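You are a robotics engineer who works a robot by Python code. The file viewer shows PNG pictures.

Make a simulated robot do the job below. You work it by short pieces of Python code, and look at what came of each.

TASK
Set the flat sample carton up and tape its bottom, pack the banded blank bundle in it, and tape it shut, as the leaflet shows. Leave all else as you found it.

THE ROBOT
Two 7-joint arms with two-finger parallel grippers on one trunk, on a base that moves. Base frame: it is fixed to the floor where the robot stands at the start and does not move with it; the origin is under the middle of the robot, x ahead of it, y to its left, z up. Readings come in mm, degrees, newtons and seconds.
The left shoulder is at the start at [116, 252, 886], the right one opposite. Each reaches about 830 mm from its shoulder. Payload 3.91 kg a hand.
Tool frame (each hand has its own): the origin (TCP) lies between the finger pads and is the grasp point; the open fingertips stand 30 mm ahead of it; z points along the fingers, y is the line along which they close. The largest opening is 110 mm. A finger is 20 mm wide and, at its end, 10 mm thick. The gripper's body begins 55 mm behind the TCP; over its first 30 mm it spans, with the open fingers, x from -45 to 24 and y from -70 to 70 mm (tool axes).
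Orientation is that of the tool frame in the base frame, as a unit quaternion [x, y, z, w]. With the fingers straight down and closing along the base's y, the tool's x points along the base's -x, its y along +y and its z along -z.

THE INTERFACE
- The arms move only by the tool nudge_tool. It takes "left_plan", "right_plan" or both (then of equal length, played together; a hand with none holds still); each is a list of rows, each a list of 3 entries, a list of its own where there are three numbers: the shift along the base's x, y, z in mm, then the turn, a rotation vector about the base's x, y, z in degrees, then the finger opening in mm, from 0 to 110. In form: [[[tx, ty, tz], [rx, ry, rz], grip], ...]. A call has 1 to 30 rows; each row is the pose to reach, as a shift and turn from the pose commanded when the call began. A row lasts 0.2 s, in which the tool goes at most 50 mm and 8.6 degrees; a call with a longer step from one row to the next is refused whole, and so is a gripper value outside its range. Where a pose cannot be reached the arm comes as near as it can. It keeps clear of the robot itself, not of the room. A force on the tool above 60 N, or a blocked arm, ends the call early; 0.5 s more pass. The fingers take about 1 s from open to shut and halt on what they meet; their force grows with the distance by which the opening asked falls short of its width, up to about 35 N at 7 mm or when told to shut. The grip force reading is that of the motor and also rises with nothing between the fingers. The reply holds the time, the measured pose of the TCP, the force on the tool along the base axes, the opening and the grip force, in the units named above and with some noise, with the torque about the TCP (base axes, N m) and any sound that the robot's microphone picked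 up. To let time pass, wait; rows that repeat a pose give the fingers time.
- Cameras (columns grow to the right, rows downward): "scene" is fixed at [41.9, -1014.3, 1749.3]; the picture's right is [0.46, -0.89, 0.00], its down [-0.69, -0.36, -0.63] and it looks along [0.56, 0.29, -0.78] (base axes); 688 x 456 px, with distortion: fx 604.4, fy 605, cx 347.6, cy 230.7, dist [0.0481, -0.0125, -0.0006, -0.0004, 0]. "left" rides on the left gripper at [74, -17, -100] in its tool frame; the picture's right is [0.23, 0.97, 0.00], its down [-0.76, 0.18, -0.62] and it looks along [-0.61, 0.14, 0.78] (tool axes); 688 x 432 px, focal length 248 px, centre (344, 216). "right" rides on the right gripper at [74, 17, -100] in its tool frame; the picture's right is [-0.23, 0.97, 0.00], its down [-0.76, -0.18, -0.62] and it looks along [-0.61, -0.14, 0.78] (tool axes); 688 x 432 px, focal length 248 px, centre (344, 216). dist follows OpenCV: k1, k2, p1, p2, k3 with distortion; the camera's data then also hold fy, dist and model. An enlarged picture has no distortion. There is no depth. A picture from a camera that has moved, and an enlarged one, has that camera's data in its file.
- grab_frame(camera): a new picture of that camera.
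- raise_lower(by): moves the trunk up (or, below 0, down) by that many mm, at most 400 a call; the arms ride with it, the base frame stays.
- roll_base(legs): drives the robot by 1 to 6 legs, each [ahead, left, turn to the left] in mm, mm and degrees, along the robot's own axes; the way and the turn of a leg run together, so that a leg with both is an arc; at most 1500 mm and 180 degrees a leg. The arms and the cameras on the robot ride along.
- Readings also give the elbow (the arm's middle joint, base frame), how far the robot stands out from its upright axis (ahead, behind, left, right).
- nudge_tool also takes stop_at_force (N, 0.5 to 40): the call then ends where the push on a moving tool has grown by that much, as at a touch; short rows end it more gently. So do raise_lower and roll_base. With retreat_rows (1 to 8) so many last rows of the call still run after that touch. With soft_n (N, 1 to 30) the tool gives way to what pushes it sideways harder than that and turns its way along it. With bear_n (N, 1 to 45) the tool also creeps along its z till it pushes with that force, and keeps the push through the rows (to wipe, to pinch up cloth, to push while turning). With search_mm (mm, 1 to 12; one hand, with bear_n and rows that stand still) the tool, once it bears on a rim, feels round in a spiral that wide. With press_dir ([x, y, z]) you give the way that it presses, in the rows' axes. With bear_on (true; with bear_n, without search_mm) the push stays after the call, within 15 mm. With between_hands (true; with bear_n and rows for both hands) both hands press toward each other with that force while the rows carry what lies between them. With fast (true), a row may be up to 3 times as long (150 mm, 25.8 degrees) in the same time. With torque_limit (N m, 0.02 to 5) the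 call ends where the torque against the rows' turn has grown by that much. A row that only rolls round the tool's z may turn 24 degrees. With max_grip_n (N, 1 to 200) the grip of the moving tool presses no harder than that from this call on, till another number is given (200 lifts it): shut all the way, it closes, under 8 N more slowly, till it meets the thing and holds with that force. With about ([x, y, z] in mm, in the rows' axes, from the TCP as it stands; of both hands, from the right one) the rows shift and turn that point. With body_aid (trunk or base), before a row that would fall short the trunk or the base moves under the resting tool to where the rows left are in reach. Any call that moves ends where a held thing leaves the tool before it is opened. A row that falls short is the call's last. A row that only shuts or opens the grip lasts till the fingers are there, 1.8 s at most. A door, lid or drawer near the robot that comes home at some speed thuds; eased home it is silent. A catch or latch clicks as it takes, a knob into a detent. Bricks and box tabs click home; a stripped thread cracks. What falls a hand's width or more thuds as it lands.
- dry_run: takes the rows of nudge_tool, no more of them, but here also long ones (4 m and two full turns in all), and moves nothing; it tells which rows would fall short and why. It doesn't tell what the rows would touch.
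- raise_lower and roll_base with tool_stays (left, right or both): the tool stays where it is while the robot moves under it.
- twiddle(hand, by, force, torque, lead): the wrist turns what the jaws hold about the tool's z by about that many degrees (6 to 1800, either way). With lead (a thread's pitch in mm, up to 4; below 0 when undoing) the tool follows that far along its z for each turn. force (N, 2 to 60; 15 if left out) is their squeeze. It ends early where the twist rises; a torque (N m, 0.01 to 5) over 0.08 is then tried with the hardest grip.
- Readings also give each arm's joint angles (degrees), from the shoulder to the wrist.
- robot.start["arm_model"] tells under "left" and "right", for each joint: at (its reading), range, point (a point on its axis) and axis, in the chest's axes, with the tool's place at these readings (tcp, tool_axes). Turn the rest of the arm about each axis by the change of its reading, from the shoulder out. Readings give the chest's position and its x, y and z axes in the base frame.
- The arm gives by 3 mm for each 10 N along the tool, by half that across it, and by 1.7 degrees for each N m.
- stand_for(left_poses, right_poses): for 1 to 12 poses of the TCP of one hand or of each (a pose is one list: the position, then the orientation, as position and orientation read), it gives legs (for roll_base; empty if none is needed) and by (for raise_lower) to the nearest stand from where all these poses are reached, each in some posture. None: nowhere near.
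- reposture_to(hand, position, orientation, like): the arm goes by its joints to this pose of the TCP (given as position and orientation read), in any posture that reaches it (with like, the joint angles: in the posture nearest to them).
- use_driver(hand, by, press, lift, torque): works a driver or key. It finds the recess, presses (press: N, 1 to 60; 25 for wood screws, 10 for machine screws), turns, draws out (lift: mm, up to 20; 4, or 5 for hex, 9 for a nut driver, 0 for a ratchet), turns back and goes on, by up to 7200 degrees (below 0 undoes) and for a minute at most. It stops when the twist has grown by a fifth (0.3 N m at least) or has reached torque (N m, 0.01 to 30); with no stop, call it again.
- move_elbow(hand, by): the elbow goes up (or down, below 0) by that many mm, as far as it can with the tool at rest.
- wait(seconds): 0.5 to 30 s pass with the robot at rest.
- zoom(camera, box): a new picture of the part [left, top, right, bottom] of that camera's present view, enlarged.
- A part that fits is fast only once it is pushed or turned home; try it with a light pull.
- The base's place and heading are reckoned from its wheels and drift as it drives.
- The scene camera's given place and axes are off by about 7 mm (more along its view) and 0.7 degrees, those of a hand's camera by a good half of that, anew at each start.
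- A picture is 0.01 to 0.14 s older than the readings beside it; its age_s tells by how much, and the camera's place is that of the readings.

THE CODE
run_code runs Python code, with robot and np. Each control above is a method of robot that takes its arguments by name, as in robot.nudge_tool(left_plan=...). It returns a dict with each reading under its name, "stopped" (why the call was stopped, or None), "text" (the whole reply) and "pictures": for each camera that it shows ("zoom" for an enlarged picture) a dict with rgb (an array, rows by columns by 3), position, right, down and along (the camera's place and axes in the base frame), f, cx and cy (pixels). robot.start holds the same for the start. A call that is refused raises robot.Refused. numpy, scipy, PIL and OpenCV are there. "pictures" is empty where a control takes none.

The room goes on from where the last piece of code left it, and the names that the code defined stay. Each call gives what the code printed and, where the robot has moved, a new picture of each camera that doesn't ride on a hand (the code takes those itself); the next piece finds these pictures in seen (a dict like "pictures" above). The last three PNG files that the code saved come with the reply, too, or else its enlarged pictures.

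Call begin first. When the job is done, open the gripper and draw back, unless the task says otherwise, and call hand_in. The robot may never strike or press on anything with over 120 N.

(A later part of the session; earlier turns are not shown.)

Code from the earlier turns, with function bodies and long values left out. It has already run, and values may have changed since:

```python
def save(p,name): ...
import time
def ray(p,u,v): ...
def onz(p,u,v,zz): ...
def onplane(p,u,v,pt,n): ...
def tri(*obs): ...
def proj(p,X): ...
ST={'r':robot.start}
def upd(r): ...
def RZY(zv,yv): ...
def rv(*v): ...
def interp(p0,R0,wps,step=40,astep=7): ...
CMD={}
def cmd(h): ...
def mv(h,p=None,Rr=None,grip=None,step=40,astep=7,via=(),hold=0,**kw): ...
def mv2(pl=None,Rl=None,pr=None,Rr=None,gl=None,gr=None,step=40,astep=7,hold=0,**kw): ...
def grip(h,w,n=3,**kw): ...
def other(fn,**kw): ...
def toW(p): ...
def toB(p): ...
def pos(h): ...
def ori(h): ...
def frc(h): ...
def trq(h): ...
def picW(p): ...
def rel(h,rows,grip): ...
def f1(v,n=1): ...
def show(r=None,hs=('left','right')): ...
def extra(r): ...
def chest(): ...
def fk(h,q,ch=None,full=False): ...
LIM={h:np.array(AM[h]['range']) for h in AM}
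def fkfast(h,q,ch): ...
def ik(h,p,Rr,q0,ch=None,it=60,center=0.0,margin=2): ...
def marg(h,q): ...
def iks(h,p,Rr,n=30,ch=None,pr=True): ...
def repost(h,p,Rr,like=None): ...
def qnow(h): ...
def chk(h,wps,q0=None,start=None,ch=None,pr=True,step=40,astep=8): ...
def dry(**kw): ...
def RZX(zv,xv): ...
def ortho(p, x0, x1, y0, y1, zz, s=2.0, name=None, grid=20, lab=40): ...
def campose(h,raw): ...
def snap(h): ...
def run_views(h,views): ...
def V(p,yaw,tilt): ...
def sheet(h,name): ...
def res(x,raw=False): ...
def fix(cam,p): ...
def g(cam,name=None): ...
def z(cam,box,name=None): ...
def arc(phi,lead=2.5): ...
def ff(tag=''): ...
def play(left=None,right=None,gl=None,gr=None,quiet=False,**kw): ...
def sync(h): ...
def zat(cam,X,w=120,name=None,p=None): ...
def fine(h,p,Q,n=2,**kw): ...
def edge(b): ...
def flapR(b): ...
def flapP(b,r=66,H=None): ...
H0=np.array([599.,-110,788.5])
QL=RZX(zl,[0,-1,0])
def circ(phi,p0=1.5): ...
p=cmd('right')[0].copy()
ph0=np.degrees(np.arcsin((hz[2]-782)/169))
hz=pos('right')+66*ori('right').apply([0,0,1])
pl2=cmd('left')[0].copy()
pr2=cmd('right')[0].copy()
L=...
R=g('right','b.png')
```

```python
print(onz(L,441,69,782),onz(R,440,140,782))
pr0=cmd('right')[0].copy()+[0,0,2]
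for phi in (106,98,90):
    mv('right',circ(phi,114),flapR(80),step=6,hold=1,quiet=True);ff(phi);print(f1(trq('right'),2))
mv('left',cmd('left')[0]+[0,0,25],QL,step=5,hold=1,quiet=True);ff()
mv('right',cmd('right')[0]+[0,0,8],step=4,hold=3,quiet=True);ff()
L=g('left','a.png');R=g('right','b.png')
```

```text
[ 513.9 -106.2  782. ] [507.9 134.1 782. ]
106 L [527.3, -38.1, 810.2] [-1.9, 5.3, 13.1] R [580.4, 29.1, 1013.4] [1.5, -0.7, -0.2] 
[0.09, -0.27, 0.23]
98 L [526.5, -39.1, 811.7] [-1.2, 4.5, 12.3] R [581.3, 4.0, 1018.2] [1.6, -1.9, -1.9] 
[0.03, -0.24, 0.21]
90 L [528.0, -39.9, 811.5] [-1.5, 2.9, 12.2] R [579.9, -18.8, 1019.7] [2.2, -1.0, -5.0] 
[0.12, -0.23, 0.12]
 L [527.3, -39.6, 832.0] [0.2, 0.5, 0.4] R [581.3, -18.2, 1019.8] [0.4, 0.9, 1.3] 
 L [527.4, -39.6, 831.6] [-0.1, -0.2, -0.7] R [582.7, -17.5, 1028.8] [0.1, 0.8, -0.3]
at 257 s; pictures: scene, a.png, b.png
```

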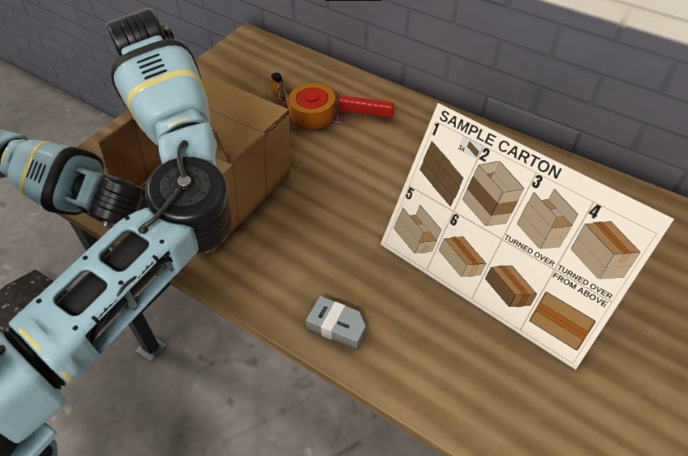

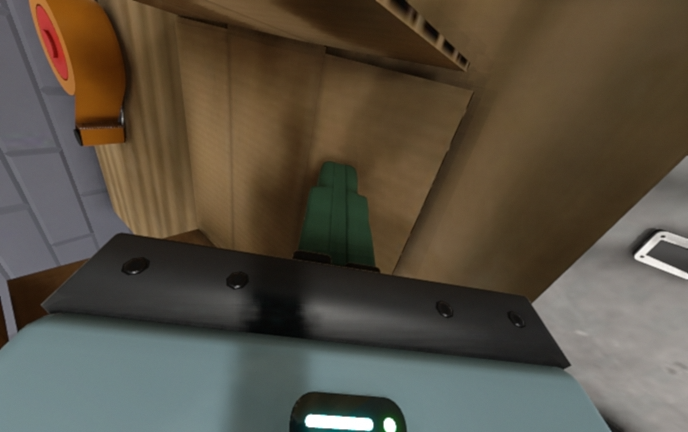

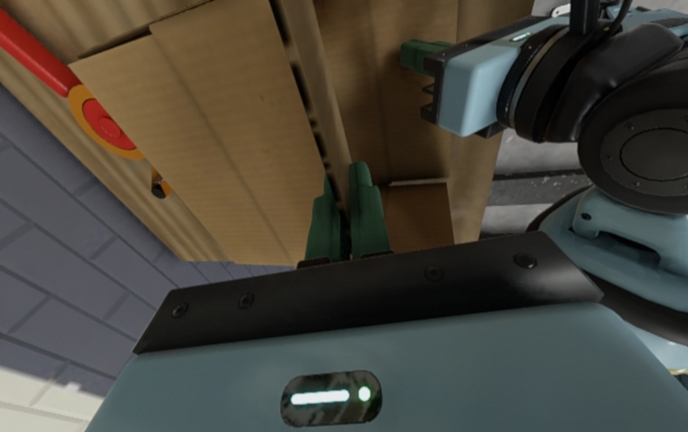

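```python
def chest_at(zc,bx=0,by=0,yaw=0):
    f=(zc-899.6)/(1143.6-899.6); pit=np.radians(42+f*(27-42)); x=98.6+f*(42.6-98.6)
    Y=rv(0,0,yaw).as_matrix()
    return Y@np.array([x,0,zc])+[bx,by,0], Y@rv(0,np.degrees(pit),0).as_matrix()
GN,GT=180.,-35.
def gunpose(box,u,s,zr,th,lat=0):
    u=np.array([u[0],u[1],0.]);Z=np.array([0,0,1.]);th=np.radians(th)
    n=-np.cos(th)*u+np.sin(th)*Z;t=np.sin(th)*u+np.cos(th)*Z;zz=np.cross(u,Z)
    c=np.array([box[0],box[1],0])+s*u+zr*Z+lat*zz
    return c+GN*n+GT*t,RZX(zz,n)
def trunkclear(p,ch):
    c,C=ch;v=C.T@(p-c);d=np.maximum(np.maximum(np.array([-110,-150,-400])-v,v-np.array([130,150,200])),0);return np.linalg.norm(d)
def track(h,poses,q0,ch):
    q=np.array(q0,float);worst=0;mm=999;cl=999
    for i,(p,Q) in enumerate(poses):
        q,e,ea,pts=ik(h,p,Q,q,ch,it=50 if i==0 else 16,center=0.2 if i==0 else 0.05)
        worst=max(worst,e+3*ea)
        if worst>5: return -worst,q,cl
        m=np.minimum(q-LIM[h][:,0],LIM[h][:,1]-q);mm=min(mm,m.min())
        cl=min(cl,trunkclear(pts[5],ch),trunkclear(p,ch),trunkclear((pts[3]+pts[5])/2,ch))
    return mm,q,cl
seeds=[[110,35,-80,100,-100,70,0],[110,35,-80,100,80,-70,0],[70,25,-40,100,-100,70,0],[70,25,-40,100,80,-70,0],[60,30,-40,100,0,50,0],[60,30,-40,100,0,-50,0]]
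def best(h,poses,ch):
    return max((track(h,poses,s_,ch) for s_ in seeds),key=lambda t:t[0])
def tapeposes(box,u,Zt):
    return [gunpose(box,u,*a) for a in ((-133,Zt-45,90),(-121,Zt+12,90),(-60,Zt+12,100),(0,Zt+12,115),(60,Zt+12,135),(121,Zt+12,155),(133,Zt-65,160),(133,Zt-65,125))]
def holdposes(box,u,Zt,lean=35):
    u3=np.array([u[0],u[1],0.]);zz=np.cross(u3,[0,0,1.]);l=np.radians(lean)
    zd=-np.sin(l)*zz-np.cos(l)*np.array([0,0,1.]);Q=RZX(zd,zz)
    return [(np.array([box[0],box[1],Zt+6])+20*u3+lat*zz-30*zd,Q) for lat in (0,55)]
t0=time.time();resu=[]
for gh,hh,psis in (('right','left',(180,160,140)),('left','right',(0,20,40))):
    for psi in psis:
        u=(np.cos(np.radians(psi)),np.sin(np.radians(psi)))
        for bx in (450,520,590):
            for by in (-160,-80,0,80,160):
                ch=chest_at(1200)
                b=best(hh,holdposes((bx,by),u,968),ch)
                if b[0]<3: continue
                a=best(gh,tapeposes((bx,by),u,968),ch)
                resu.append((min(a[0],b[0]),gh,psi,bx,by,round(a[0]),round(a[2]),round(b[0]),f1(a[1],0)))
resu.sort(key=lambda t:-t[0])
for r_ in resu[:25]: print(r_[1:])
print(time.time()-t0)
```

```text
('left', 40, 520, -80, 23, 114, 24, [93.0, 32.0, -78.0, 81.0, 23.0, 4.0, -95.0])
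('left', 40, 520, -160, 15, 114, 20, [90.0, 21.0, -74.0, 77.0, 19.0, -3.0, -97.0])
('right', 160, 520, 160, 14, 73, 37, [41.0, -9.0, -59.0, 116.0, 17.0, -42.0, 144.0])
('left', 40, 450, -80, 14, 50, 33, [81.0, 38.0, -67.0, 100.0, 23.0, -8.0, -103.0])
('right', 160, 450, 160, 11, 9, 37, [31.0, -10.0, -65.0, 123.0, 6.0, -45.0, 143.0])
('left', 40, 520, 0, 11, 114, 26, [96.0, 42.0, -84.0, 82.0, 23.0, 12.0, -90.0])
('right', 160, 520, 80, 10, 73, 45, [116.0, 10.0, -117.0, 129.0, -32.0, -54.0, -98.0])
('left', 40, 450, -160, 10, 50, 27, [80.0, 26.0, -66.0, 96.0, 14.0, -15.0, -99.0])
('right', 140, 520, 0, 10, 61, 31, [27.0, -7.0, -50.0, 129.0, -1.0, -47.0, 144.0])
('right', 160, 590, 0, 8, 137, 39, [110.0, 31.0, -111.0, 127.0, -43.0, -32.0, -94.0])
('right', 140, 590, 80, 6, 118, 9, [39.0, -17.0, -49.0, 107.0, -2.0, -40.0, 148.0])
('left', 20, 450, -80, 5, 77, 43, [68.0, 3.0, -19.0, 72.0, -91.0, 55.0, -25.0])
('right', 160, 450, 80, 5, 9, 37, [109.0, 5.0, -115.0, 137.0, -28.0, -66.0, -110.0])
('right', 140, 520, 80, 5, 60, 27, [28.0, -18.0, -55.0, 116.0, -10.0, -42.0, 146.0])
('right', 140, 450, 80, 5, 0, 34, [17.0, -17.0, -64.0, 122.0, -21.0, -43.0, 147.0])
('right', 180, 450, 160, 5, 53, 27, [116.0, 9.0, -118.0, 131.0, -45.0, -41.0, -90.0])
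('right', 140, 450, 0, 3, 0, 40, [100.0, 3.0, -110.0, 136.0, -25.0, -86.0, -121.0])
('right', 140, 520, -80, 2, 63, 29, [112.0, 23.0, -118.0, 140.0, -29.0, -72.0, -107.0])
('right', 160, 590, -80, 2, 143, 27, [52.0, 39.0, -47.0, 132.0, -121.0, 24.0, -41.0])
('right', 140, 590, 160, 2, 133, 9, [81.0, -11.0, -83.0, 91.0, -21.0, -48.0, -142.0])
('left', 40, 450, 0, 2, 51, 38, [84.0, 50.0, -70.0, 100.0, -11.0, 2.0, -63.0])
('left', 40, 520, 80, 2, 103, 15, [62.0, 14.0, 1.0, 78.0, -97.0, 59.0, -23.0])
('left', 20, 450, -160, -6, 57, 40, [38.0, -21.0, -53.0, 126.0, -162.0, 62.0, -9.0])
('right', 160, 590, 80, -7, 999, 36, [104.0, -7.0, -60.0, 5.0, -28.0, 59.0, -98.0])
('right', 180, 520, 0, -7, 999, 44, [104.0, -4.0, -47.0, 4.0, -43.0, 83.0, -96.0])
28.332692861557007
at 257 s; pictures: none, as the robot has not moved
```

```python
t0=time.time();resu=[]
for psi in (40,50,60,75):
    u=(np.cos(np.radians(psi)),np.sin(np.radians(psi)))
    for bx in (470,520,570):
        for by in (-200,-130,-60):
            ch=chest_at(1200)
            b=best('right',holdposes((bx,by),u,968),ch)
            if b[0]<3: continue
            a=best('left',tapeposes((bx,by),u,968),ch)
            resu.append((min(a[0],b[0]),psi,bx,by,round(a[0]),round(a[2]),round(b[0]),f1(a[1],0)))
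resu.sort(key=lambda t:-t[0])
for r_ in resu[:14]: print(r_[1:])
print('standup')
for zc in (1150,1240):
  ch=chest_at(zc,-27,-3)
  for h,sg in (('left',1),('right',-1)):
    for xs in (1,-1):
        poses=[(np.array([530+50*k/4,sg*120+10,880+160*k/4]),rv(0,90*k/4,0)*RZX([1,0,0],[0,0,xs])) for k in range(5)]
        a=best(h,poses,ch);print(zc,h,xs,round(a[0]),f1(a[1],0),round(a[2]))
```

```text
(40, 520, -60, 20, 114, 25, [93.0, 35.0, -79.0, 82.0, 23.0, 6.0, -94.0])
(40, 520, -130, 20, 114, 22, [91.0, 25.0, -75.0, 79.0, 21.0, -1.0, -97.0])
(40, 470, -130, 17, 68, 28, [83.0, 29.0, -68.0, 93.0, 18.0, -9.0, -100.0])
(50, 470, -60, 16, 64, 25, [72.0, 41.0, -57.0, 107.0, 9.0, -18.0, -93.0])
(50, 520, -60, 24, 110, 16, [79.0, 38.0, -62.0, 95.0, 11.0, -11.0, -92.0])
(40, 470, -60, 14, 68, 32, [86.0, 40.0, -71.0, 95.0, 24.0, -2.0, -100.0])
(60, 470, -60, 13, 67, 18, [64.0, 42.0, -51.0, 118.0, -5.0, -32.0, -85.0])
(50, 520, -130, 12, 110, 14, [80.0, 28.0, -63.0, 93.0, 3.0, -18.0, -89.0])
(50, 470, -130, 9, 64, 22, [74.0, 31.0, -60.0, 105.0, 1.0, -25.0, -90.0])
(40, 520, -200, 8, 114, 17, [89.0, 15.0, -72.0, 73.0, 17.0, -5.0, -98.0])
(40, 470, -200, 6, 68, 23, [83.0, 19.0, -67.0, 87.0, 11.0, -14.0, -97.0])
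(60, 520, -130, 5, 115, 5, [75.0, 31.0, -61.0, 104.0, -11.0, -34.0, -79.0])
(75, 470, -60, 5, 85, 10, [70.0, 47.0, -66.0, 131.0, -23.0, -60.0, -67.0])
(60, 470, -130, 3, 70, 16, [73.0, 34.0, -63.0, 115.0, -14.0, -41.0, -76.0])
standup
1150 left 1 13 [120.0, 19.0, -80.0, 67.0, 89.0, -102.0, -132.0] 248
1150 left -1 4 [112.0, 17.0, -63.0, 67.0, 75.0, -111.0, 46.0] 240
1150 right 1 12 [120.0, 16.0, -78.0, 64.0, 87.0, -103.0, -131.0] 243
1150 right -1 3 [112.0, 13.0, -63.0, 64.0, 74.0, -111.0, 47.0] 234
1240 left 1 21 [107.0, 18.0, -82.0, 62.0, 83.0, -94.0, -136.0] 272
1240 left -1 5 [92.0, 11.0, -49.0, 62.0, 53.0, -110.0, 37.0] 241
1240 right 1 20 [106.0, 14.0, -80.0, 59.0, 81.0, -95.0, -135.0] 267
1240 right -1 4 [91.0, 6.0, -47.0, 59.0, 50.0, -111.0, 37.0] 237
at 257 s; pictures: none, as the robot has not moved
```

```python
mv('left',[430,260,930],RZX([.8,-.1,-.6],[0,-1,0]),via=[([460,-20,850],QL),([440,60,870],QL)],step=25,quiet=True,grip=40);ff()
mv('right',cmd('right')[0]+[0,0,-8],step=4,hold=1,quiet=True);ff()
H0=cmd('right')[0]-(flapP(80)-H0);print(H0)
wps=[(flapP(b),flapR(b)) for b in (60,40,20,8)]
chk('right',wps);dry(right=wps)
```

```text
L [431.9, 258.9, 928.9] [-0.6, -0.1, 1.0] R [582.5, -17.4, 1028.8] [0.5, 0.0, -0.5] 
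 L [431.8, 259.1, 928.7] [-1.3, -1.6, -0.5] R [583.1, -18.5, 1023.5] [-1.2, -0.3, 3.6] 
[591.7 -20.  957.4]
   right [559.0, -21.0, 1015.0] q [120.0, 16.0, -89.0, 93.0, 65.0, -85.0, -13.0] err 0.0 0.0 elb [366.0, -316.0, 1166.0] worst 0.0 minmarg 25
   right [541.0, -21.0, 1000.0] q [119.0, 18.0, -96.0, 108.0, 40.0, -85.0, 3.0] err 0.0 0.0 elb [364.0, -330.0, 1154.0] worst 0.0 minmarg 25
   right [530.0, -22.0, 980.0] q [113.0, 17.0, -105.0, 114.0, 12.0, -92.0, 14.0] err 0.0 0.0 elb [364.0, -325.0, 1119.0] worst 0.0 minmarg 23
   right [526.0, -22.0, 967.0] q [108.0, 16.0, -109.0, 113.0, -6.0, -96.0, 17.0] err 0.0 0.0 elb [361.0, -320.0, 1086.0] worst 0.0 minmarg 19
every row is in reach
at 262 s; pictures: scene
```

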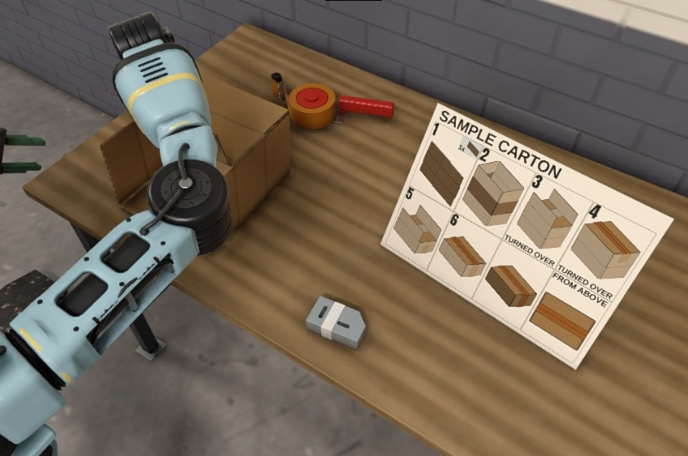

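```python
H0=cmd('right')[0]-(flapP(80,71)-H0)+[0,0,0.5];print(H0)
for b in (68,56,44,32,20,10,3):
    mv('right',flapP(b,71),flapR(b),step=6,astep=5,quiet=True);ff(b);print(f1(trq('right'),2))
    if np.linalg.norm(frc('right'))>14: break
grip('right',70,4,quiet=True);ff()
R=g('right','a.png')
```

```text
[592.5 -20.  953. ]
68 L [431.8, 258.9, 928.9] [0.3, 0.0, -0.4] R [568.6, -18.1, 1015.7] [0.9, -0.5, 0.0] 
[0.16, -0.06, 0.01]
56 L [431.8, 259.0, 928.9] [0.1, -0.1, 0.0] R [555.9, -17.4, 1008.9] [-0.7, 0.1, 1.2] 
[0.2, 0.01, 0.04]
44 L [431.9, 258.9, 929.0] [0.4, 0.4, -1.0] R [543.9, -18.8, 1000.9] [-0.3, -0.5, 1.2] 
[0.09, 0.05, 0.05]
32 L [431.7, 259.0, 928.9] [0.1, 0.0, 0.3] R [535.2, -18.4, 990.5] [-0.5, -0.3, 3.1] 
[-0.1, -0.05, -0.06]
20 L [431.6, 258.9, 928.7] [0.2, 0.5, -0.9] R [528.2, -18.8, 976.9] [0.4, -0.1, 4.9] 
[-0.04, -0.19, -0.02]
10 L [431.5, 258.9, 929.0] [0.0, 0.0, 0.1] R [524.3, -20.6, 965.1] [0.8, -0.4, 6.1] 
[-0.09, -0.25, 0.07]
3 L [431.6, 259.0, 929.3] [0.0, 0.0, -0.4] R [524.6, -19.0, 958.4] [0.3, -1.6, 6.8] 
[-0.15, -0.28, 0.03]
 L [431.9, 259.0, 928.9] [-0.2, -0.4, -0.3] R [524.7, -17.7, 958.6] [0.0, -0.5, 0.5]
at 272 s; pictures: scene, a.png
```

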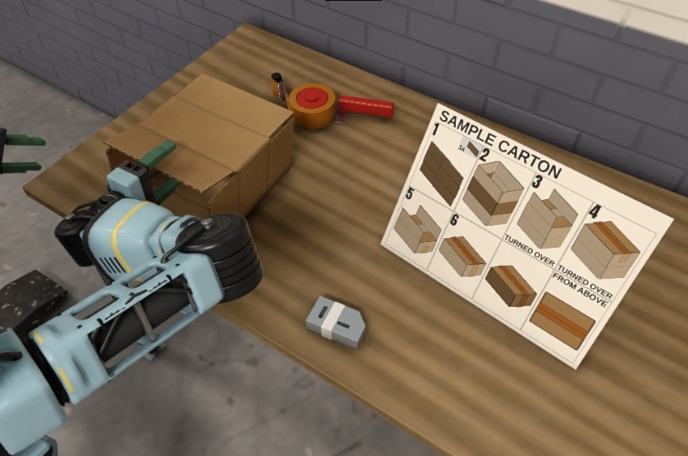

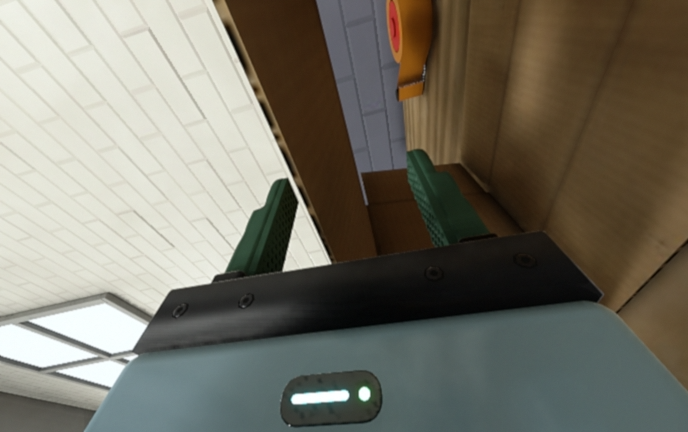

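```python
mv('right',[430,-150,980],RZX([1,0,-.3],[0,-1,0]),via=[([450,-20,962],flapR(3))],step=25,quiet=True);ff()
other('raise_lower',by=90)
QF=RZX([1,0,-0.15],[0,0,1])
for h,sg in (('left',1),('right',-1)):
    print(h);iks(h,[430,sg*120+10,900],QF,n=20)
```

```text
L [431.7, 258.8, 928.6] [0.4, -0.7, 1.1] R [431.9, -146.6, 976.5] [0.4, -0.1, -0.1] 
t 275.9 stopped: None baseW [-27.0, -3.1] -0.3 chestW [-22.2, -1.8, 1246.3]
  left [431.6, 260.6, 1018.2] z [0.79, -0.1, -0.6] y [-0.6, 0.01, -0.8] F [-0.2, -0.3, 0.1] T [-0.03, -0.01, -0.01] w 39.8 gf 0.0
    q [46.8, 63.1, -51.7, 134.0, -160.2, 66.3, -23.7] elb [108.0, 536.0, 1113.0]
  right [431.9, -146.0, 1064.0] z [0.95, 0.03, -0.3] y [-0.3, -0.0, -0.95] F [0.8, 0.7, 0.1] T [-0.02, 0.01, 0.03] w 70.0 gf 0.1
    q [62.7, 42.0, -75.5, 135.1, -11.3, -88.2, -11.1] elb [208.0, -456.0, 1078.0]
left
    [11.0, 19.0, -41.0, 110.0, 122.0, 47.0, 72.0] elb [16.0, 340.0, 921.0] m 34
    [10.0, 18.0, -40.0, 110.0, -58.0, -46.0, -109.0] elb [12.0, 336.0, 920.0] m 34
    [41.0, 35.0, -79.0, 110.0, -48.0, -73.0, -85.0] elb [143.0, 416.0, 990.0] m 34
    [38.0, 34.0, -76.0, 110.0, 131.0, 71.0, 93.0] elb [133.0, 413.0, 984.0] m 33
    [-6.0, -21.0, -5.0, 110.0, -10.0, -12.0, 168.0] elb [-66.0, 128.0, 938.0] m 2
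right
    [31.0, 28.0, -67.0, 108.0, -53.0, -67.0, -93.0] elb [108.0, -386.0, 956.0] m 36
    [7.0, 10.0, -36.0, 108.0, 120.0, 41.0, 66.0] elb [-4.0, -295.0, 911.0] m 33
at 276 s; pictures: scene
```

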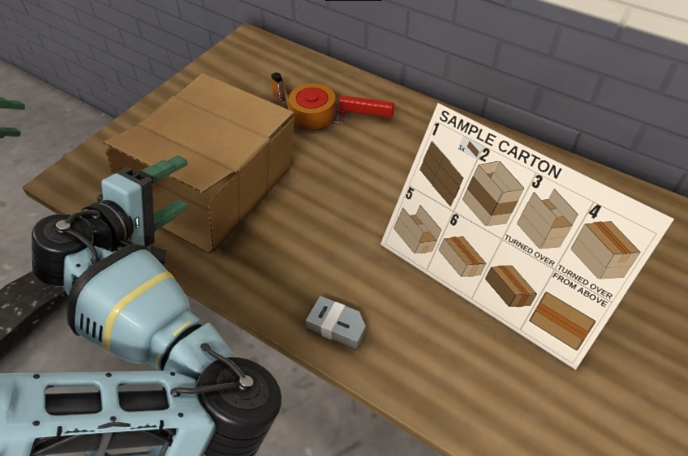

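```python
mv('left',[400,360,1060],quiet=True)
o=iks('left',[420,360,1060],QF,n=20)
like=[q for q,_ in o if q[5]<0 and abs(q[4])<100][0]
repost('left',[420,360,1060],QF,like)
chk('left',[([430,130,890],QF)]);chk('right',[([430,-110,890],QF)])
mv2(pl=[430,130,890],Rl=QF,pr=[430,-110,890],Rr=QF,gl=60,gr=60,step=30)
L=g('left','a.png');R=g('right','b.png')
```

```text
[7.0, 1.0, 24.0, 135.0, -150.0, 53.0, -20.0] elb [-1.0, 267.0, 908.0] m 9
    [40.0, 84.0, -61.0, 135.0, 150.0, 53.0, 106.0] elb [41.0, 578.0, 1195.0] m 9
    [13.0, -11.0, 31.0, 135.0, 33.0, -61.0, 146.0] elb [33.0, 202.0, 913.0] m 9
    [31.0, 83.0, -51.0, 135.0, -30.0, -53.0, -76.0] elb [38.0, 578.0, 1189.0] m 9
    [-4.0, 64.0, -6.0, 135.0, -18.0, -43.0, -103.0] elb [-13.0, 547.0, 1090.0] m 9
    [65.0, 85.0, -86.0, 135.0, -31.0, -55.0, -71.0] elb [49.0, 578.0, 1207.0] m 9
    [-40.0, 113.0, 9.0, 135.0, -34.0, -67.0, -49.0] elb [121.0, 555.0, 1300.0] m 9
    [118.0, -18.0, 143.0, 135.0, -2.0, -104.0, 40.0] elb [313.0, 163.0, 1311.0] m 4
t 285.2 stopped: None baseW [-27.0, -3.1] -0.3 chestW [-22.7, -1.9, 1246.5]
  left [419.9, 360.5, 1061.5] z [0.99, 0.0, -0.15] y [0.0, -1.0, 0.0] F [-0.5, 0.4, 0.0] T [-0.0, 0.02, 0.03] w 39.8 gf 0.0
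    q [42.1, 83.5, -62.3, 134.7, 150.1, 53.3, 105.8] elb [44.0, 577.0, 1195.0]
   left [430.0, 130.0, 890.0] q [32.0, 32.0, -69.0, 108.0, 128.0, 67.0, 91.0] err 0.0 0.0 elb [109.0, 404.0, 968.0] worst 0.0 minmarg 10
   right [430.0, -110.0, 890.0] q [54.0, 31.0, -97.0, 106.0, -42.0, -83.0, -76.0] err 0.0 0.0 elb [198.0, -399.0, 1018.0] worst 0.0 minmarg 10
t 288.3 stopped: None baseW [-27.0, -3.1] -0.3 chestW [-22.2, -1.9, 1246.0]
  left [428.2, 127.7, 889.4] z [0.99, 0.0, -0.15] y [0.0, -1.0, -0.0] F [0.1, -0.7, -0.1] T [-0.01, -0.03, 0.01] w 60.0 gf 0.1
    q [35.9, 33.1, -74.1, 108.3, 128.8, 70.0, 93.7] elb [126.0, 407.0, 978.0]
  right [429.7, -110.8, 890.0] z [0.99, 0.0, -0.15] y [0.0, -1.0, 0.0] F [0.2, 0.2, 0.6] T [-0.0, 0.01, -0.02] w 59.8 gf 0.1
    q [67.8, 27.6, -113.2, 106.3, -34.2, -91.0, -66.1] elb [246.0, -388.0, 1060.0]
at 288 s; pictures: scene, a.png, b.png
```

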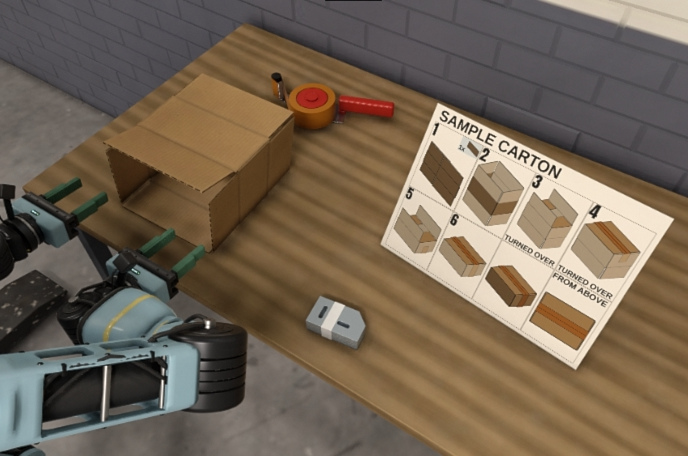

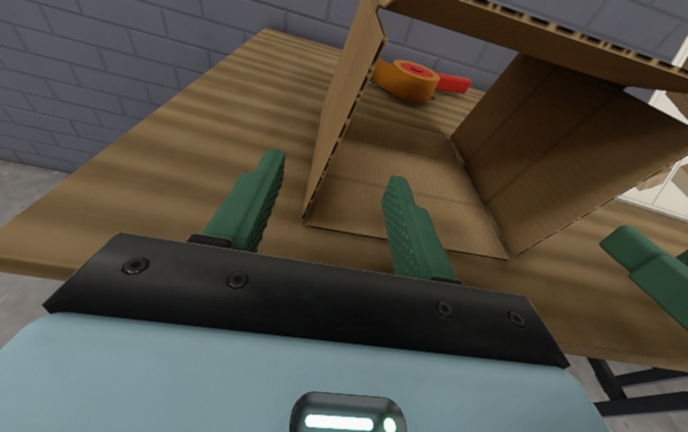

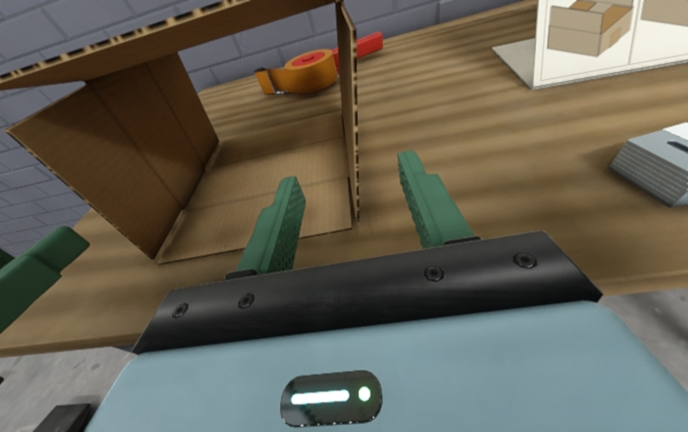

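```python
print('Ltop',tri((L,385,40),(R,7,131)),'Lbot',tri((L,304,218),(R,154,260)))
print('Rbot',tri((R,357,221),(L,516,255)),'Rtop',onplane(R,354,30,[517,0,0],[1,0,0]))
print('Rhinge top',tri((R,338,3),(L,624,88)))
print('far bottom L',tri((R,218,141),(L,322,125)),'far bottom R',tri((R,343,113),(L,452,136)))
print('bottom long', tri((L,306,226),(R,160,263)),tri((L,508,261),(R,353,228)))
mv('left',[420,330,1000],QF,via=[([400,200,920],QF)],quiet=True)
q,e,ea,_=ik('left',np.array([420,330,1000.]),QF,[40,60,-65,125,-45,-60,-80]);print(q,e)
repost('left',[420,330,1000],QF,q);
```

```text
Ltop (array([509.5, 117.2, 947.6]), [0.5, 0.5]) Lbot (array([509.4, 143.8, 786.7]), [1.5, 1.5])
Rbot (array([ 510.5, -100.8,  789.1]), [0.9, 0.9]) Rtop [ 517.  -129.4  945.9]
Rhinge top (array([ 594.4, -122.6,  951. ]), [0.6, 0.6])
far bottom L (array([753.5, 142.7, 779.6]), [14.5, 14.5]) far bottom R (array([769.4, -94.1, 788.9]), [4.7, 4.7])
bottom long (array([507.2, 140.4, 779.7]), [0.1, 0.1]) (array([507.2, -95.1, 781.5]), [0.1, 0.1])
[ 36.3  73.5 -64.2 129.7 -38.8 -57.1 -74.8] 0.14271851454818485
t 295.5 stopped: None baseW [-27.0, -3.1] -0.3 chestW [-23.0, -2.9, 1245.7]
  left [418.6, 330.4, 1000.6] z [0.99, 0.0, -0.15] y [0.0, -1.0, 0.0] F [-0.1, -0.4, 0.2] T [0.02, 0.04, -0.01] w 60.0 gf 0.0
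    q [36.7, 73.4, -64.3, 129.7, -38.5, -57.3, -74.9] elb [57.0, 560.0, 1138.0]
at 296 s; pictures: scene
```

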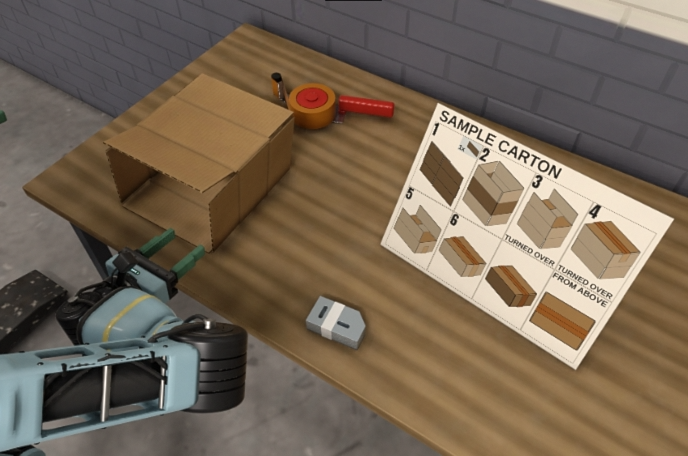

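```python
QH=RZX([1,0,0],[0,0,1])
YL,YR=130.5,-114.
def su(b,y):
    br=np.radians(b); return (np.array([528+82*b/90,y,779+18+254*np.sin(br)+87*np.cos(br)]),rv(0,b,0)*QH)
for h,y in (('left',YL),('right',YR)):
    chk(h,[([450,y,867],QH),([528,y,867],QH)]+[su(b,y) for b in (0,30,60,90)])
mv2(pl=[440,YL,867],Rl=rv(9,0,0)*QH,pr=[440,YR,867],Rr=rv(9,0,0)*QH,gl=50,gr=50,step=30,quiet=True)
sync('left');sync('right')
mv2(pl=[528,YL,867],Rl=rv(9,0,0)*QH,pr=[528,YR,867],Rr=rv(9,0,0)*QH,step=15,hold=1)
L=g('left','a.png');R=g('right','b.png')
```

```text
left [450.0, 130.0, 867.0] q [33.0, 29.0, -71.0, 96.0, -66.0, -65.0, -75.0] err 0.0 0.0 elb [117.0, 387.0, 962.0] worst 0.0 minmarg 17
   left [528.0, 130.0, 867.0] q [41.0, 24.0, -69.0, 83.0, -64.0, -57.0, -72.0] err 0.0 0.0 elb [158.0, 359.0, 970.0] worst 0.0 minmarg 17
   left [528.0, 130.0, 884.0] q [41.0, 25.0, -68.0, 86.0, -61.0, -57.0, -75.0] err 0.0 0.0 elb [158.0, 365.0, 973.0] worst 0.0 minmarg 17
   left [555.0, 130.0, 999.0] q [58.0, 29.0, -60.0, 105.0, 2.0, -74.0, -116.0] err 0.0 0.0 elb [227.0, 387.0, 1042.0] worst 0.0 minmarg 17
   left [583.0, 130.0, 1060.0] q [80.0, 23.0, -59.0, 87.0, 43.0, -91.0, -129.0] err 0.0 0.0 elb [296.0, 355.0, 1135.0] worst 0.0 minmarg 17
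   left [610.0, 130.0, 1051.0] q [95.0, 6.0, -67.0, 38.0, 68.0, -98.0, -151.0] err 0.0 0.0 elb [330.0, 256.0, 1211.0] worst 0.0 minmarg 17
   right [450.0, -114.0, 867.0] q [61.0, 26.0, -109.0, 94.0, -47.0, -87.0, -62.0] err 0.0 0.0 elb [224.0, -374.0, 1029.0] worst 0.0 minmarg 26
   right [528.0, -114.0, 867.0] q [62.0, 22.0, -101.0, 81.0, -46.0, -74.0, -60.0] err 0.0 0.0 elb [236.0, -355.0, 1031.0] worst 0.0 minmarg 26
   right [528.0, -114.0, 884.0] q [62.0, 24.0, -99.0, 84.0, -46.0, -74.0, -63.0] err 0.0 0.0 elb [234.0, -363.0, 1034.0] worst 0.0 minmarg 26
   right [555.0, -114.0, 999.0] q [77.0, 30.0, -84.0, 103.0, 8.0, -74.0, -97.0] err 0.0 0.0 elb [271.0, -398.0, 1116.0] worst 0.0 minmarg 26
   right [583.0, -114.0, 1060.0] q [92.0, 24.0, -78.0, 85.0, 54.0, -82.0, -120.0] err 0.0 0.0 elb [308.0, -363.0, 1193.0] worst 0.0 minmarg 26
   right [610.0, -114.0, 1051.0] q [99.0, 3.0, -80.0, 34.0, 80.0, -93.0, -150.0] err 0.0 0.0 elb [330.0, -243.0, 1229.0] worst 0.0 minmarg 22
t 299.5 stopped: None baseW [-27.1, -3.1] -0.3 chestW [-23.5, -0.9, 1245.6]
  left [527.6, 131.8, 869.6] z [1.0, -0.0, -0.01] y [-0.0, -0.99, -0.16] F [0.1, -0.8, -0.5] T [0.02, 0.0, -0.04] w 49.8 gf 0.2
    q [41.7, 24.6, -70.5, 83.1, -62.1, -57.4, -80.5] elb [163.0, 364.0, 975.0]
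  right [528.1, -114.3, 866.6] z [1.0, 0.0, -0.0] y [0.0, -0.99, -0.16] F [-0.5, 0.6, -0.3] T [-0.03, 0.02, 0.01] w 49.8 gf 0.1
    q [66.7, 21.2, -109.5, 80.8, -40.8, -77.7, -46.8] elb [252.0, -348.0, 1048.0]
at 300 s; pictures: scene, a.png, b.png
```

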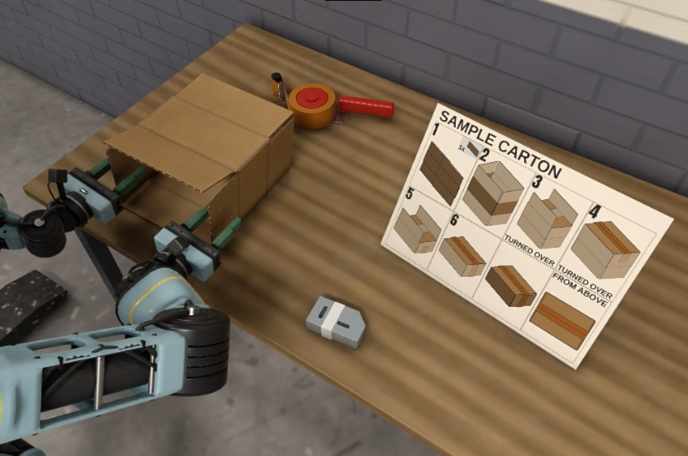

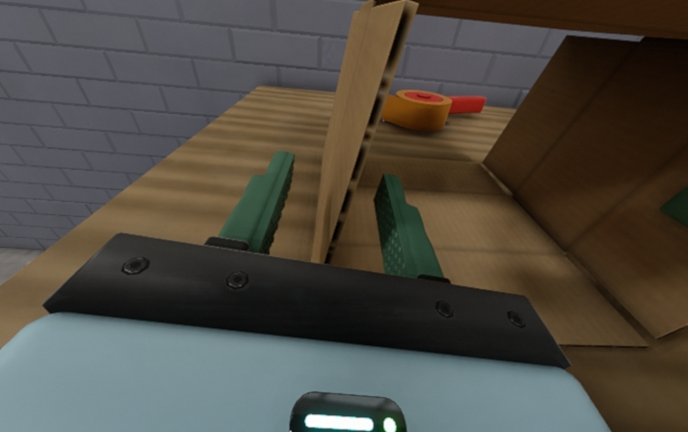

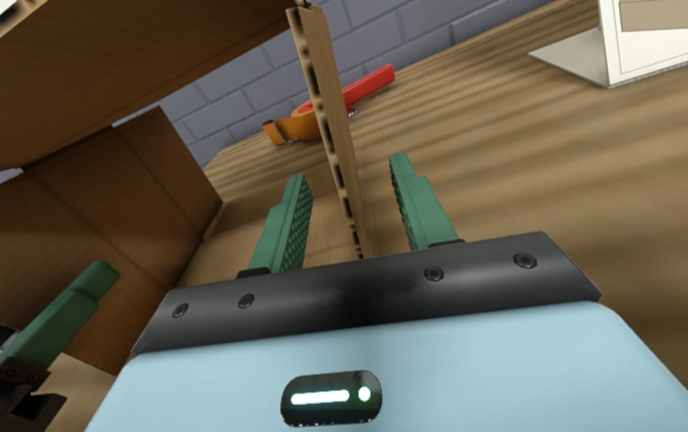

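```python
YL,YR=130.5,-109.
mv2(pl=[528,YL,867],pr=[528,YR,867],gl=0,gr=0,hold=4)
mv2(pl=[528,YL,884],Rl=QH,pr=[528,YR,884],Rr=QH,step=5,astep=3,hold=2)
```

```text
t 300.6 stopped: None baseW [-27.0, -3.1] -0.3 chestW [-23.0, -1.0, 1245.3]
  left [528.1, 133.0, 870.9] z [1.0, 0.01, -0.0] y [0.01, -0.99, -0.16] F [-0.6, 1.7, 0.6] T [0.03, -0.04, 0.17] w 2.5 gf 34.9
    q [41.7, 24.5, -70.3, 83.1, -61.9, -58.0, -80.9] elb [164.0, 363.0, 976.0]
  right [528.2, -109.4, 867.4] z [1.0, -0.0, -0.0] y [-0.0, -0.99, -0.15] F [0.6, -3.2, 0.2] T [0.1, 0.04, -0.11] w 2.7 gf 35.1
    q [67.4, 20.3, -110.5, 80.5, -39.9, -78.7, -46.9] elb [255.0, -341.0, 1052.0]
t 302.1 stopped: None baseW [-27.0, -3.1] -0.3 chestW [-24.5, -1.7, 1246.5]
  left [527.9, 133.2, 886.8] z [1.0, 0.01, -0.0] y [0.01, -1.0, -0.0] F [0.4, 3.9, -1.2] T [0.1, 0.13, 0.2] w 2.5 gf 34.9
    q [41.6, 25.7, -69.0, 86.7, -60.1, -57.8, -75.1] elb [160.0, 367.0, 976.0]
  right [528.6, -108.9, 884.0] z [1.0, -0.0, -0.0] y [-0.0, -1.0, -0.0] F [-0.5, -3.7, -0.3] T [0.02, 0.02, -0.19] w 2.7 gf 35.5
    q [69.8, 21.1, -111.6, 83.9, -37.9, -80.3, -56.7] elb [264.0, -351.0, 1064.0]
at 302 s; pictures: scene
```

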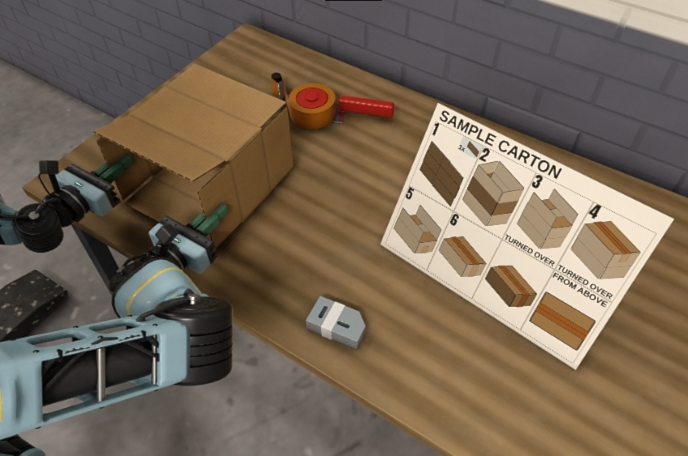

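```python
YR=-112.
for bs in ((0,8,16,24,32),(40,48,56,64),(72,78,84,90)):
    play(left=[su(b,YL) for b in np.linspace(bs[0],bs[-1],2*len(bs))] if bs[0]==0 else [su(b,YL) for b in np.linspace(bs[0]-4,bs[-1],2*len(bs))],
         right=[su(b,YR) for b in np.linspace(bs[0],bs[-1],2*len(bs))] if bs[0]==0 else [su(b,YR) for b in np.linspace(bs[0]-4,bs[-1],2*len(bs))],quiet=True);ff(bs[-1])
show()
L=g('left','a.png');R=g('right','b.png')
```

```text
32 L [556.5, 132.1, 1007.7] [0.2, 3.3, -0.7] R [559.4, -109.3, 1004.8] [-0.5, -3.6, -0.4] 
64 L [584.2, 132.0, 1067.0] [0.4, 2.0, -1.0] R [586.1, -110.5, 1063.8] [0.4, -1.6, -0.3] 
90 L [609.2, 132.9, 1055.5] [-0.5, 0.2, -0.3] R [611.7, -110.1, 1051.2] [0.4, -0.6, -0.6] 
t 308.7 stopped: None baseW [-27.1, -3.1] -0.3 chestW [-22.9, -2.2, 1246.5]
  left [609.2, 132.9, 1055.5] z [0.0, 0.01, -1.0] y [0.0, -1.0, -0.01] F [-0.5, 0.2, -0.3] T [0.04, 0.04, -0.02] w 2.5 gf 34.8
    q [90.1, 3.8, -51.6, 39.0, 52.4, -102.8, -153.1] elb [331.0, 249.0, 1195.0]
  right [611.7, -110.1, 1051.2] z [0.0, 0.0, -1.0] y [0.0, -1.0, -0.0] F [0.4, -0.6, -0.6] T [-0.01, -0.07, -0.03] w 2.7 gf 35.0
    q [100.7, 2.1, -86.3, 31.9, 86.2, -90.8, -150.5] elb [328.0, -236.0, 1237.0]
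at 309 s; pictures: scene, a.png, b.png
```

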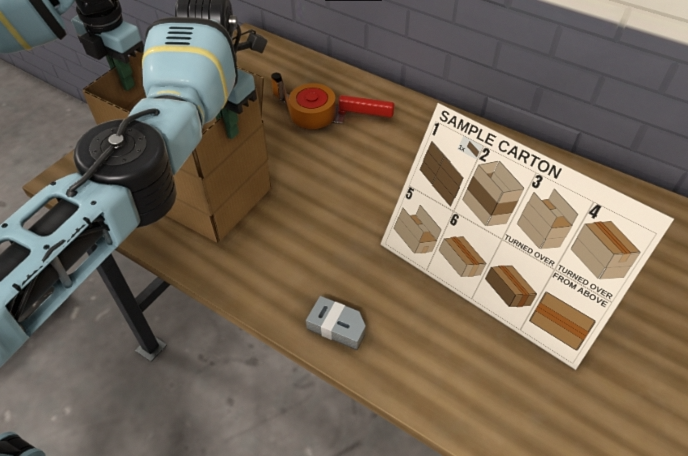

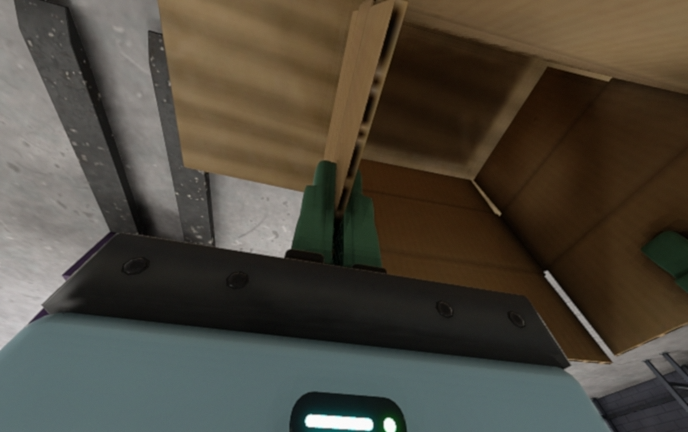

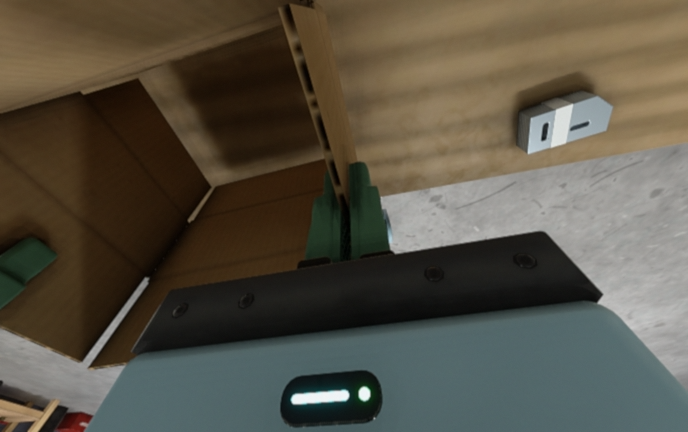

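```python
QD=rv(0,90,0)*QH
def two(c,psi,delta,zz):
    d=np.array([np.cos(np.radians(psi)),np.sin(np.radians(psi)),0]);c=np.array([c[0],c[1],zz])
    Q=rv(0,0,psi-90+delta)*QD
    return (c+121.25*d,Q),(c-121.25*d,Q)
ch=chest_at(1246,75-20,-3)
for hi,h in enumerate(('left','right')):
    wps=[two((610,9),90,0,1051)[hi],two((600,-40),75,15,1051)[hi],two((600,-50),55,32,1051)[hi],two((600,-50),55,0,1051)[hi],two((600,-50),45,0,1040)[hi]]
    chk(h,wps,ch=ch)
```

```text
left [610.0, 130.0, 1051.0] q [90.0, 19.0, -56.0, 80.0, 65.0, -111.0, -130.0] err 0.0 0.0 elb [401.0, 335.0, 1142.0] worst 0.0 minmarg 4
   left [631.0, 77.0, 1051.0] q [97.0, 12.0, -66.0, 68.0, 69.0, -104.0, -130.0] err 0.0 0.0 elb [418.0, 291.0, 1175.0] worst 0.0 minmarg 4
   left [670.0, 49.0, 1051.0] q [104.0, 2.0, -72.0, 47.0, 72.0, -98.0, -140.0] err 0.0 0.0 elb [425.0, 235.0, 1207.0] worst 0.0 minmarg 4
   left [670.0, 49.0, 1051.0] q [111.0, 4.0, -90.0, 49.0, 90.0, -90.0, -170.0] err 1.5 0.6 elb [427.0, 244.0, 1240.0] worst 3.1 minmarg 2
   left [686.0, 36.0, 1040.0] q [114.0, 7.0, -99.0, 52.0, 94.0, -82.0, -170.0] err 28.6 11.1 elb [427.0, 257.0, 1254.0] worst 62.1 minmarg 2
   right [610.0, -112.0, 1051.0] q [108.0, 22.0, -85.0, 78.0, 86.0, -93.0, -124.0] err 0.0 0.0 elb [413.0, -349.0, 1225.0] worst 0.0 minmarg 22
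   right [569.0, -157.0, 1051.0] q [109.0, 32.0, -87.0, 93.0, 88.0, -92.0, -120.0] err 0.0 0.0 elb [390.0, -408.0, 1229.0] worst 0.0 minmarg 22
   right [530.0, -149.0, 1051.0] q [109.0, 35.0, -87.0, 102.0, 89.0, -92.0, -110.0] err 0.0 0.0 elb [383.0, -420.0, 1232.0] worst 0.0 minmarg 22
   right [530.0, -149.0, 1051.0] q [112.0, 35.0, -91.0, 102.0, 91.0, -89.0, -78.0] err 0.0 0.0 elb [383.0, -420.0, 1243.0] worst 0.0 minmarg 22
   right [514.0, -136.0, 1040.0] q [111.0, 34.0, -92.0, 105.0, 90.0, -88.0, -64.0] err 0.0 0.0 elb [386.0, -416.0, 1241.0] worst 0.0 minmarg 22
at 309 s; pictures: none, as the robot has not moved
```

```python
cl,cr=cmd('left'),cmd('right')
mv2(pl=cl[0]+[-60,0,0],pr=cr[0]+[-60,0,0],step=15,quiet=True)
cl,cr=cmd('left'),cmd('right');b0=toW(ST['r']['robot x, y, heading'][:2]+[0]);p0l,p0r=pos('left'),pos('right')
other('roll_base',legs=[[90,0,0]])
dl=(pos('left')-p0l+pos('right')-p0r)/2;print(dl,pos('left')-p0l,pos('right')-p0r)
CMD['left']=(cl[0]+dl,cl[1]);CMD['right']=(cr[0]+dl,cr[1])
def seq2(keys,n):
    Ls,Rs=[],[]
    for k0,k1 in zip(keys[:-1],keys[1:]):
        for i in range(1,n+1):
            k=np.array(k0,float)+(np.array(k1,float)-k0)*i/n
            a_,b_=two(k[:2],k[2],k[3],k[4]);Ls.append(a_);Rs.append(b_)
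    return Ls,Rs
c0=(cmd('left')[0]+cmd('right')[0])/2
for k0,k1 in (((c0[0],c0[1],90,0,1051),(605,-30,75,15,1051)),((605,-30,75,15,1051),(605,-40,62,31,1051)),((605,-40,62,31,1051),(605,-40,68,0,1051))):
    Ls,Rs=seq2([k0,k1],10);play(left=Ls+Ls[-1:]*2,right=Rs)
```

```text
t 311.7 stopped: None baseW [66.8, -3.9] -0.2 chestW [68.2, -2.1, 1246.7]
  left [639.9, 132.0, 1052.0] z [-0.0, -0.01, -1.0] y [0.0, -1.0, 0.01] F [0.6, -2.0, -0.1] T [-0.12, 0.03, -0.06] w 2.5 gf 35.5
    q [84.8, 16.1, -57.9, 68.1, 63.8, -107.5, -136.7] elb [408.0, 318.0, 1160.0]
  right [644.0, -111.1, 1051.5] z [0.0, 0.01, -1.0] y [0.0, -1.0, -0.01] F [0.0, 1.6, -0.5] T [0.17, 0.01, -0.05] w 2.7 gf 35.2
    q [100.5, 16.7, -87.8, 64.8, 88.3, -90.7, -132.1] elb [417.0, -321.0, 1236.0]
[92.2 -0.   0.1] [91.5 -1.  -1.4] [93.   0.9  1.7]
t 314.1 stopped: None baseW [67.0, -3.9] -0.2 chestW [69.5, -2.2, 1246.2]
  left [634.6, 90.7, 1051.8] z [0.0, 0.0, -1.0] y [0.0, -1.0, 0.0] F [1.1, 1.3, -0.7] T [0.14, -0.01, -0.09] w 2.5 gf 35.4
    q [88.7, 12.7, -65.5, 66.3, 69.0, -103.9, -131.7] elb [416.0, 294.0, 1181.0]
  right [576.3, -146.4, 1051.9] z [0.0, 0.01, -1.0] y [-0.0, -1.0, -0.01] F [-0.4, -2.4, -0.1] T [-0.07, -0.02, -0.07] w 2.7 gf 34.4
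    q [99.4, 30.1, -86.9, 89.1, 87.9, -91.4, -121.1] elb [391.0, -397.0, 1231.0]
t 316.6 stopped: None baseW [67.0, -3.9] -0.2 chestW [69.5, -2.2, 1246.2]
  left [662.9, 70.9, 1053.0] z [0.0, -0.0, -1.0] y [0.05, -1.0, 0.0] F [0.9, 3.0, -0.6] T [0.24, 0.03, -0.02] w 2.5 gf 34.3
    q [91.3, 5.9, -65.9, 53.0, 67.5, -101.2, -134.4] elb [419.0, 256.0, 1190.0]
  right [549.6, -146.7, 1052.0] z [0.01, 0.01, -1.0] y [0.05, -1.0, -0.01] F [0.1, -2.6, -0.8] T [-0.14, -0.04, -0.14] w 2.7 gf 34.6
    q [99.0, 32.8, -86.4, 96.4, 87.9, -91.7, -119.7] elb [387.0, -412.0, 1228.0]
t 319.3 stopped: None baseW [67.0, -4.0] -0.2 chestW [70.0, -2.5, 1245.8]
  left [650.7, 75.2, 1054.2] z [0.0, -0.0, -1.0] y [-0.37, -0.93, 0.0] F [-0.1, 2.0, -0.2] T [0.2, 0.06, -0.02] w 2.5 gf 34.7
    q [90.9, 8.8, -67.0, 58.9, 69.5, -102.0, -155.9] elb [419.0, 273.0, 1189.0]
  right [561.0, -152.9, 1051.0] z [0.0, 0.0, -1.0] y [-0.37, -0.93, -0.0] F [-0.0, -0.6, 0.6] T [-0.11, -0.08, -0.02] w 2.7 gf 35.3
    q [99.5, 32.2, -86.9, 93.4, 88.0, -91.7, -97.2] elb [385.0, -406.0, 1230.0]
at 319 s; pictures: scene
```

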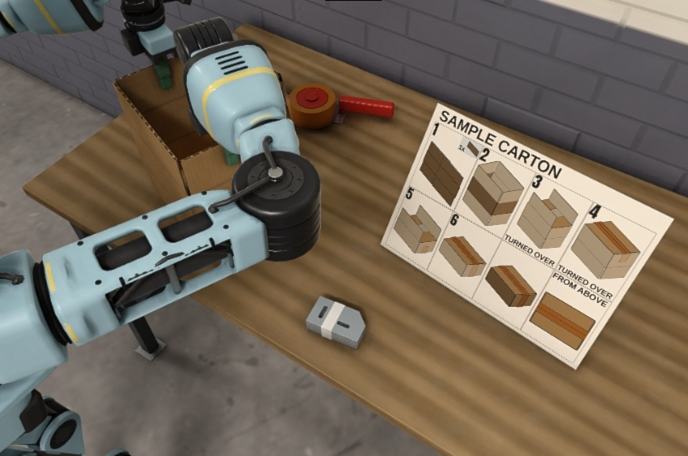

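```python
for zz in (1042,1037,1034,1032,1030,1028):
    a_,b_=two((605,-40),68,0,zz);mv2(pl=a_[0],pr=b_[0],step=4,hold=1,quiet=True);ff(zz)
    if frc('left')[2]+frc('right')[2]>2: break
grip('left',40,4,quiet=True)
pl,Ql=cmd('left')
mv('left',pl+[0,0,75],step=15,quiet=True)
wps=[(pl+[-10,0,80],rv(0,0,90)*Ql),(pl+[-25,-30,80],rv(0,0,180)*Ql)]
chk('left',wps)
mv('left',*wps[-1],via=wps[:-1],astep=8.4)
L=g('left','a.png');R=g('right','b.png')
```

```text
1042 L [648.4, 76.1, 1043.6] [0.3, 3.3, -1.8] R [562.6, -151.3, 1040.8] [-1.6, -3.2, -0.4] 
1037 L [649.5, 76.0, 1038.7] [0.1, 0.5, -1.1] R [562.9, -152.4, 1036.7] [0.2, 0.2, -0.1] 
1034 L [650.3, 74.7, 1036.5] [-0.1, 0.7, -1.2] R [562.0, -153.4, 1033.8] [-0.8, -0.9, -0.2] 
1032 L [649.9, 76.5, 1034.9] [-0.5, 0.9, 0.2] R [562.5, -152.2, 1033.2] [0.4, 0.0, 1.3] 
1030 L [649.9, 76.0, 1031.9] [1.5, 2.5, 0.7] R [562.9, -151.1, 1033.2] [0.5, -1.6, 5.9] 
   left [640.0, 72.0, 1110.0] q [106.0, 12.0, -87.0, 61.0, 92.0, -96.0, -62.0] err 0.0 0.0 elb [420.0, 287.0, 1269.0] worst 0.0 minmarg 12
   left [625.0, 42.0, 1110.0] q [110.0, 9.0, -93.0, 63.0, 98.0, -92.0, 32.0] err 0.0 0.0 elb [420.0, 272.0, 1285.0] worst 0.0 minmarg 12
t 330.4 stopped: None baseW [67.0, -3.9] -0.2 chestW [70.2, -3.0, 1246.6]
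  left [625.7, 43.7, 1113.1] z [0.01, 0.0, -1.0] y [0.37, 0.93, 0.01] F [0.2, 0.0, 0.4] T [0.0, -0.02, 0.01] w 39.6 gf 0.1
    q [97.9, 7.7, -70.8, 63.4, 77.4, -104.8, 31.6] elb [421.0, 266.0, 1232.0]
at 330 s; pictures: scene, a.png, b.png
```

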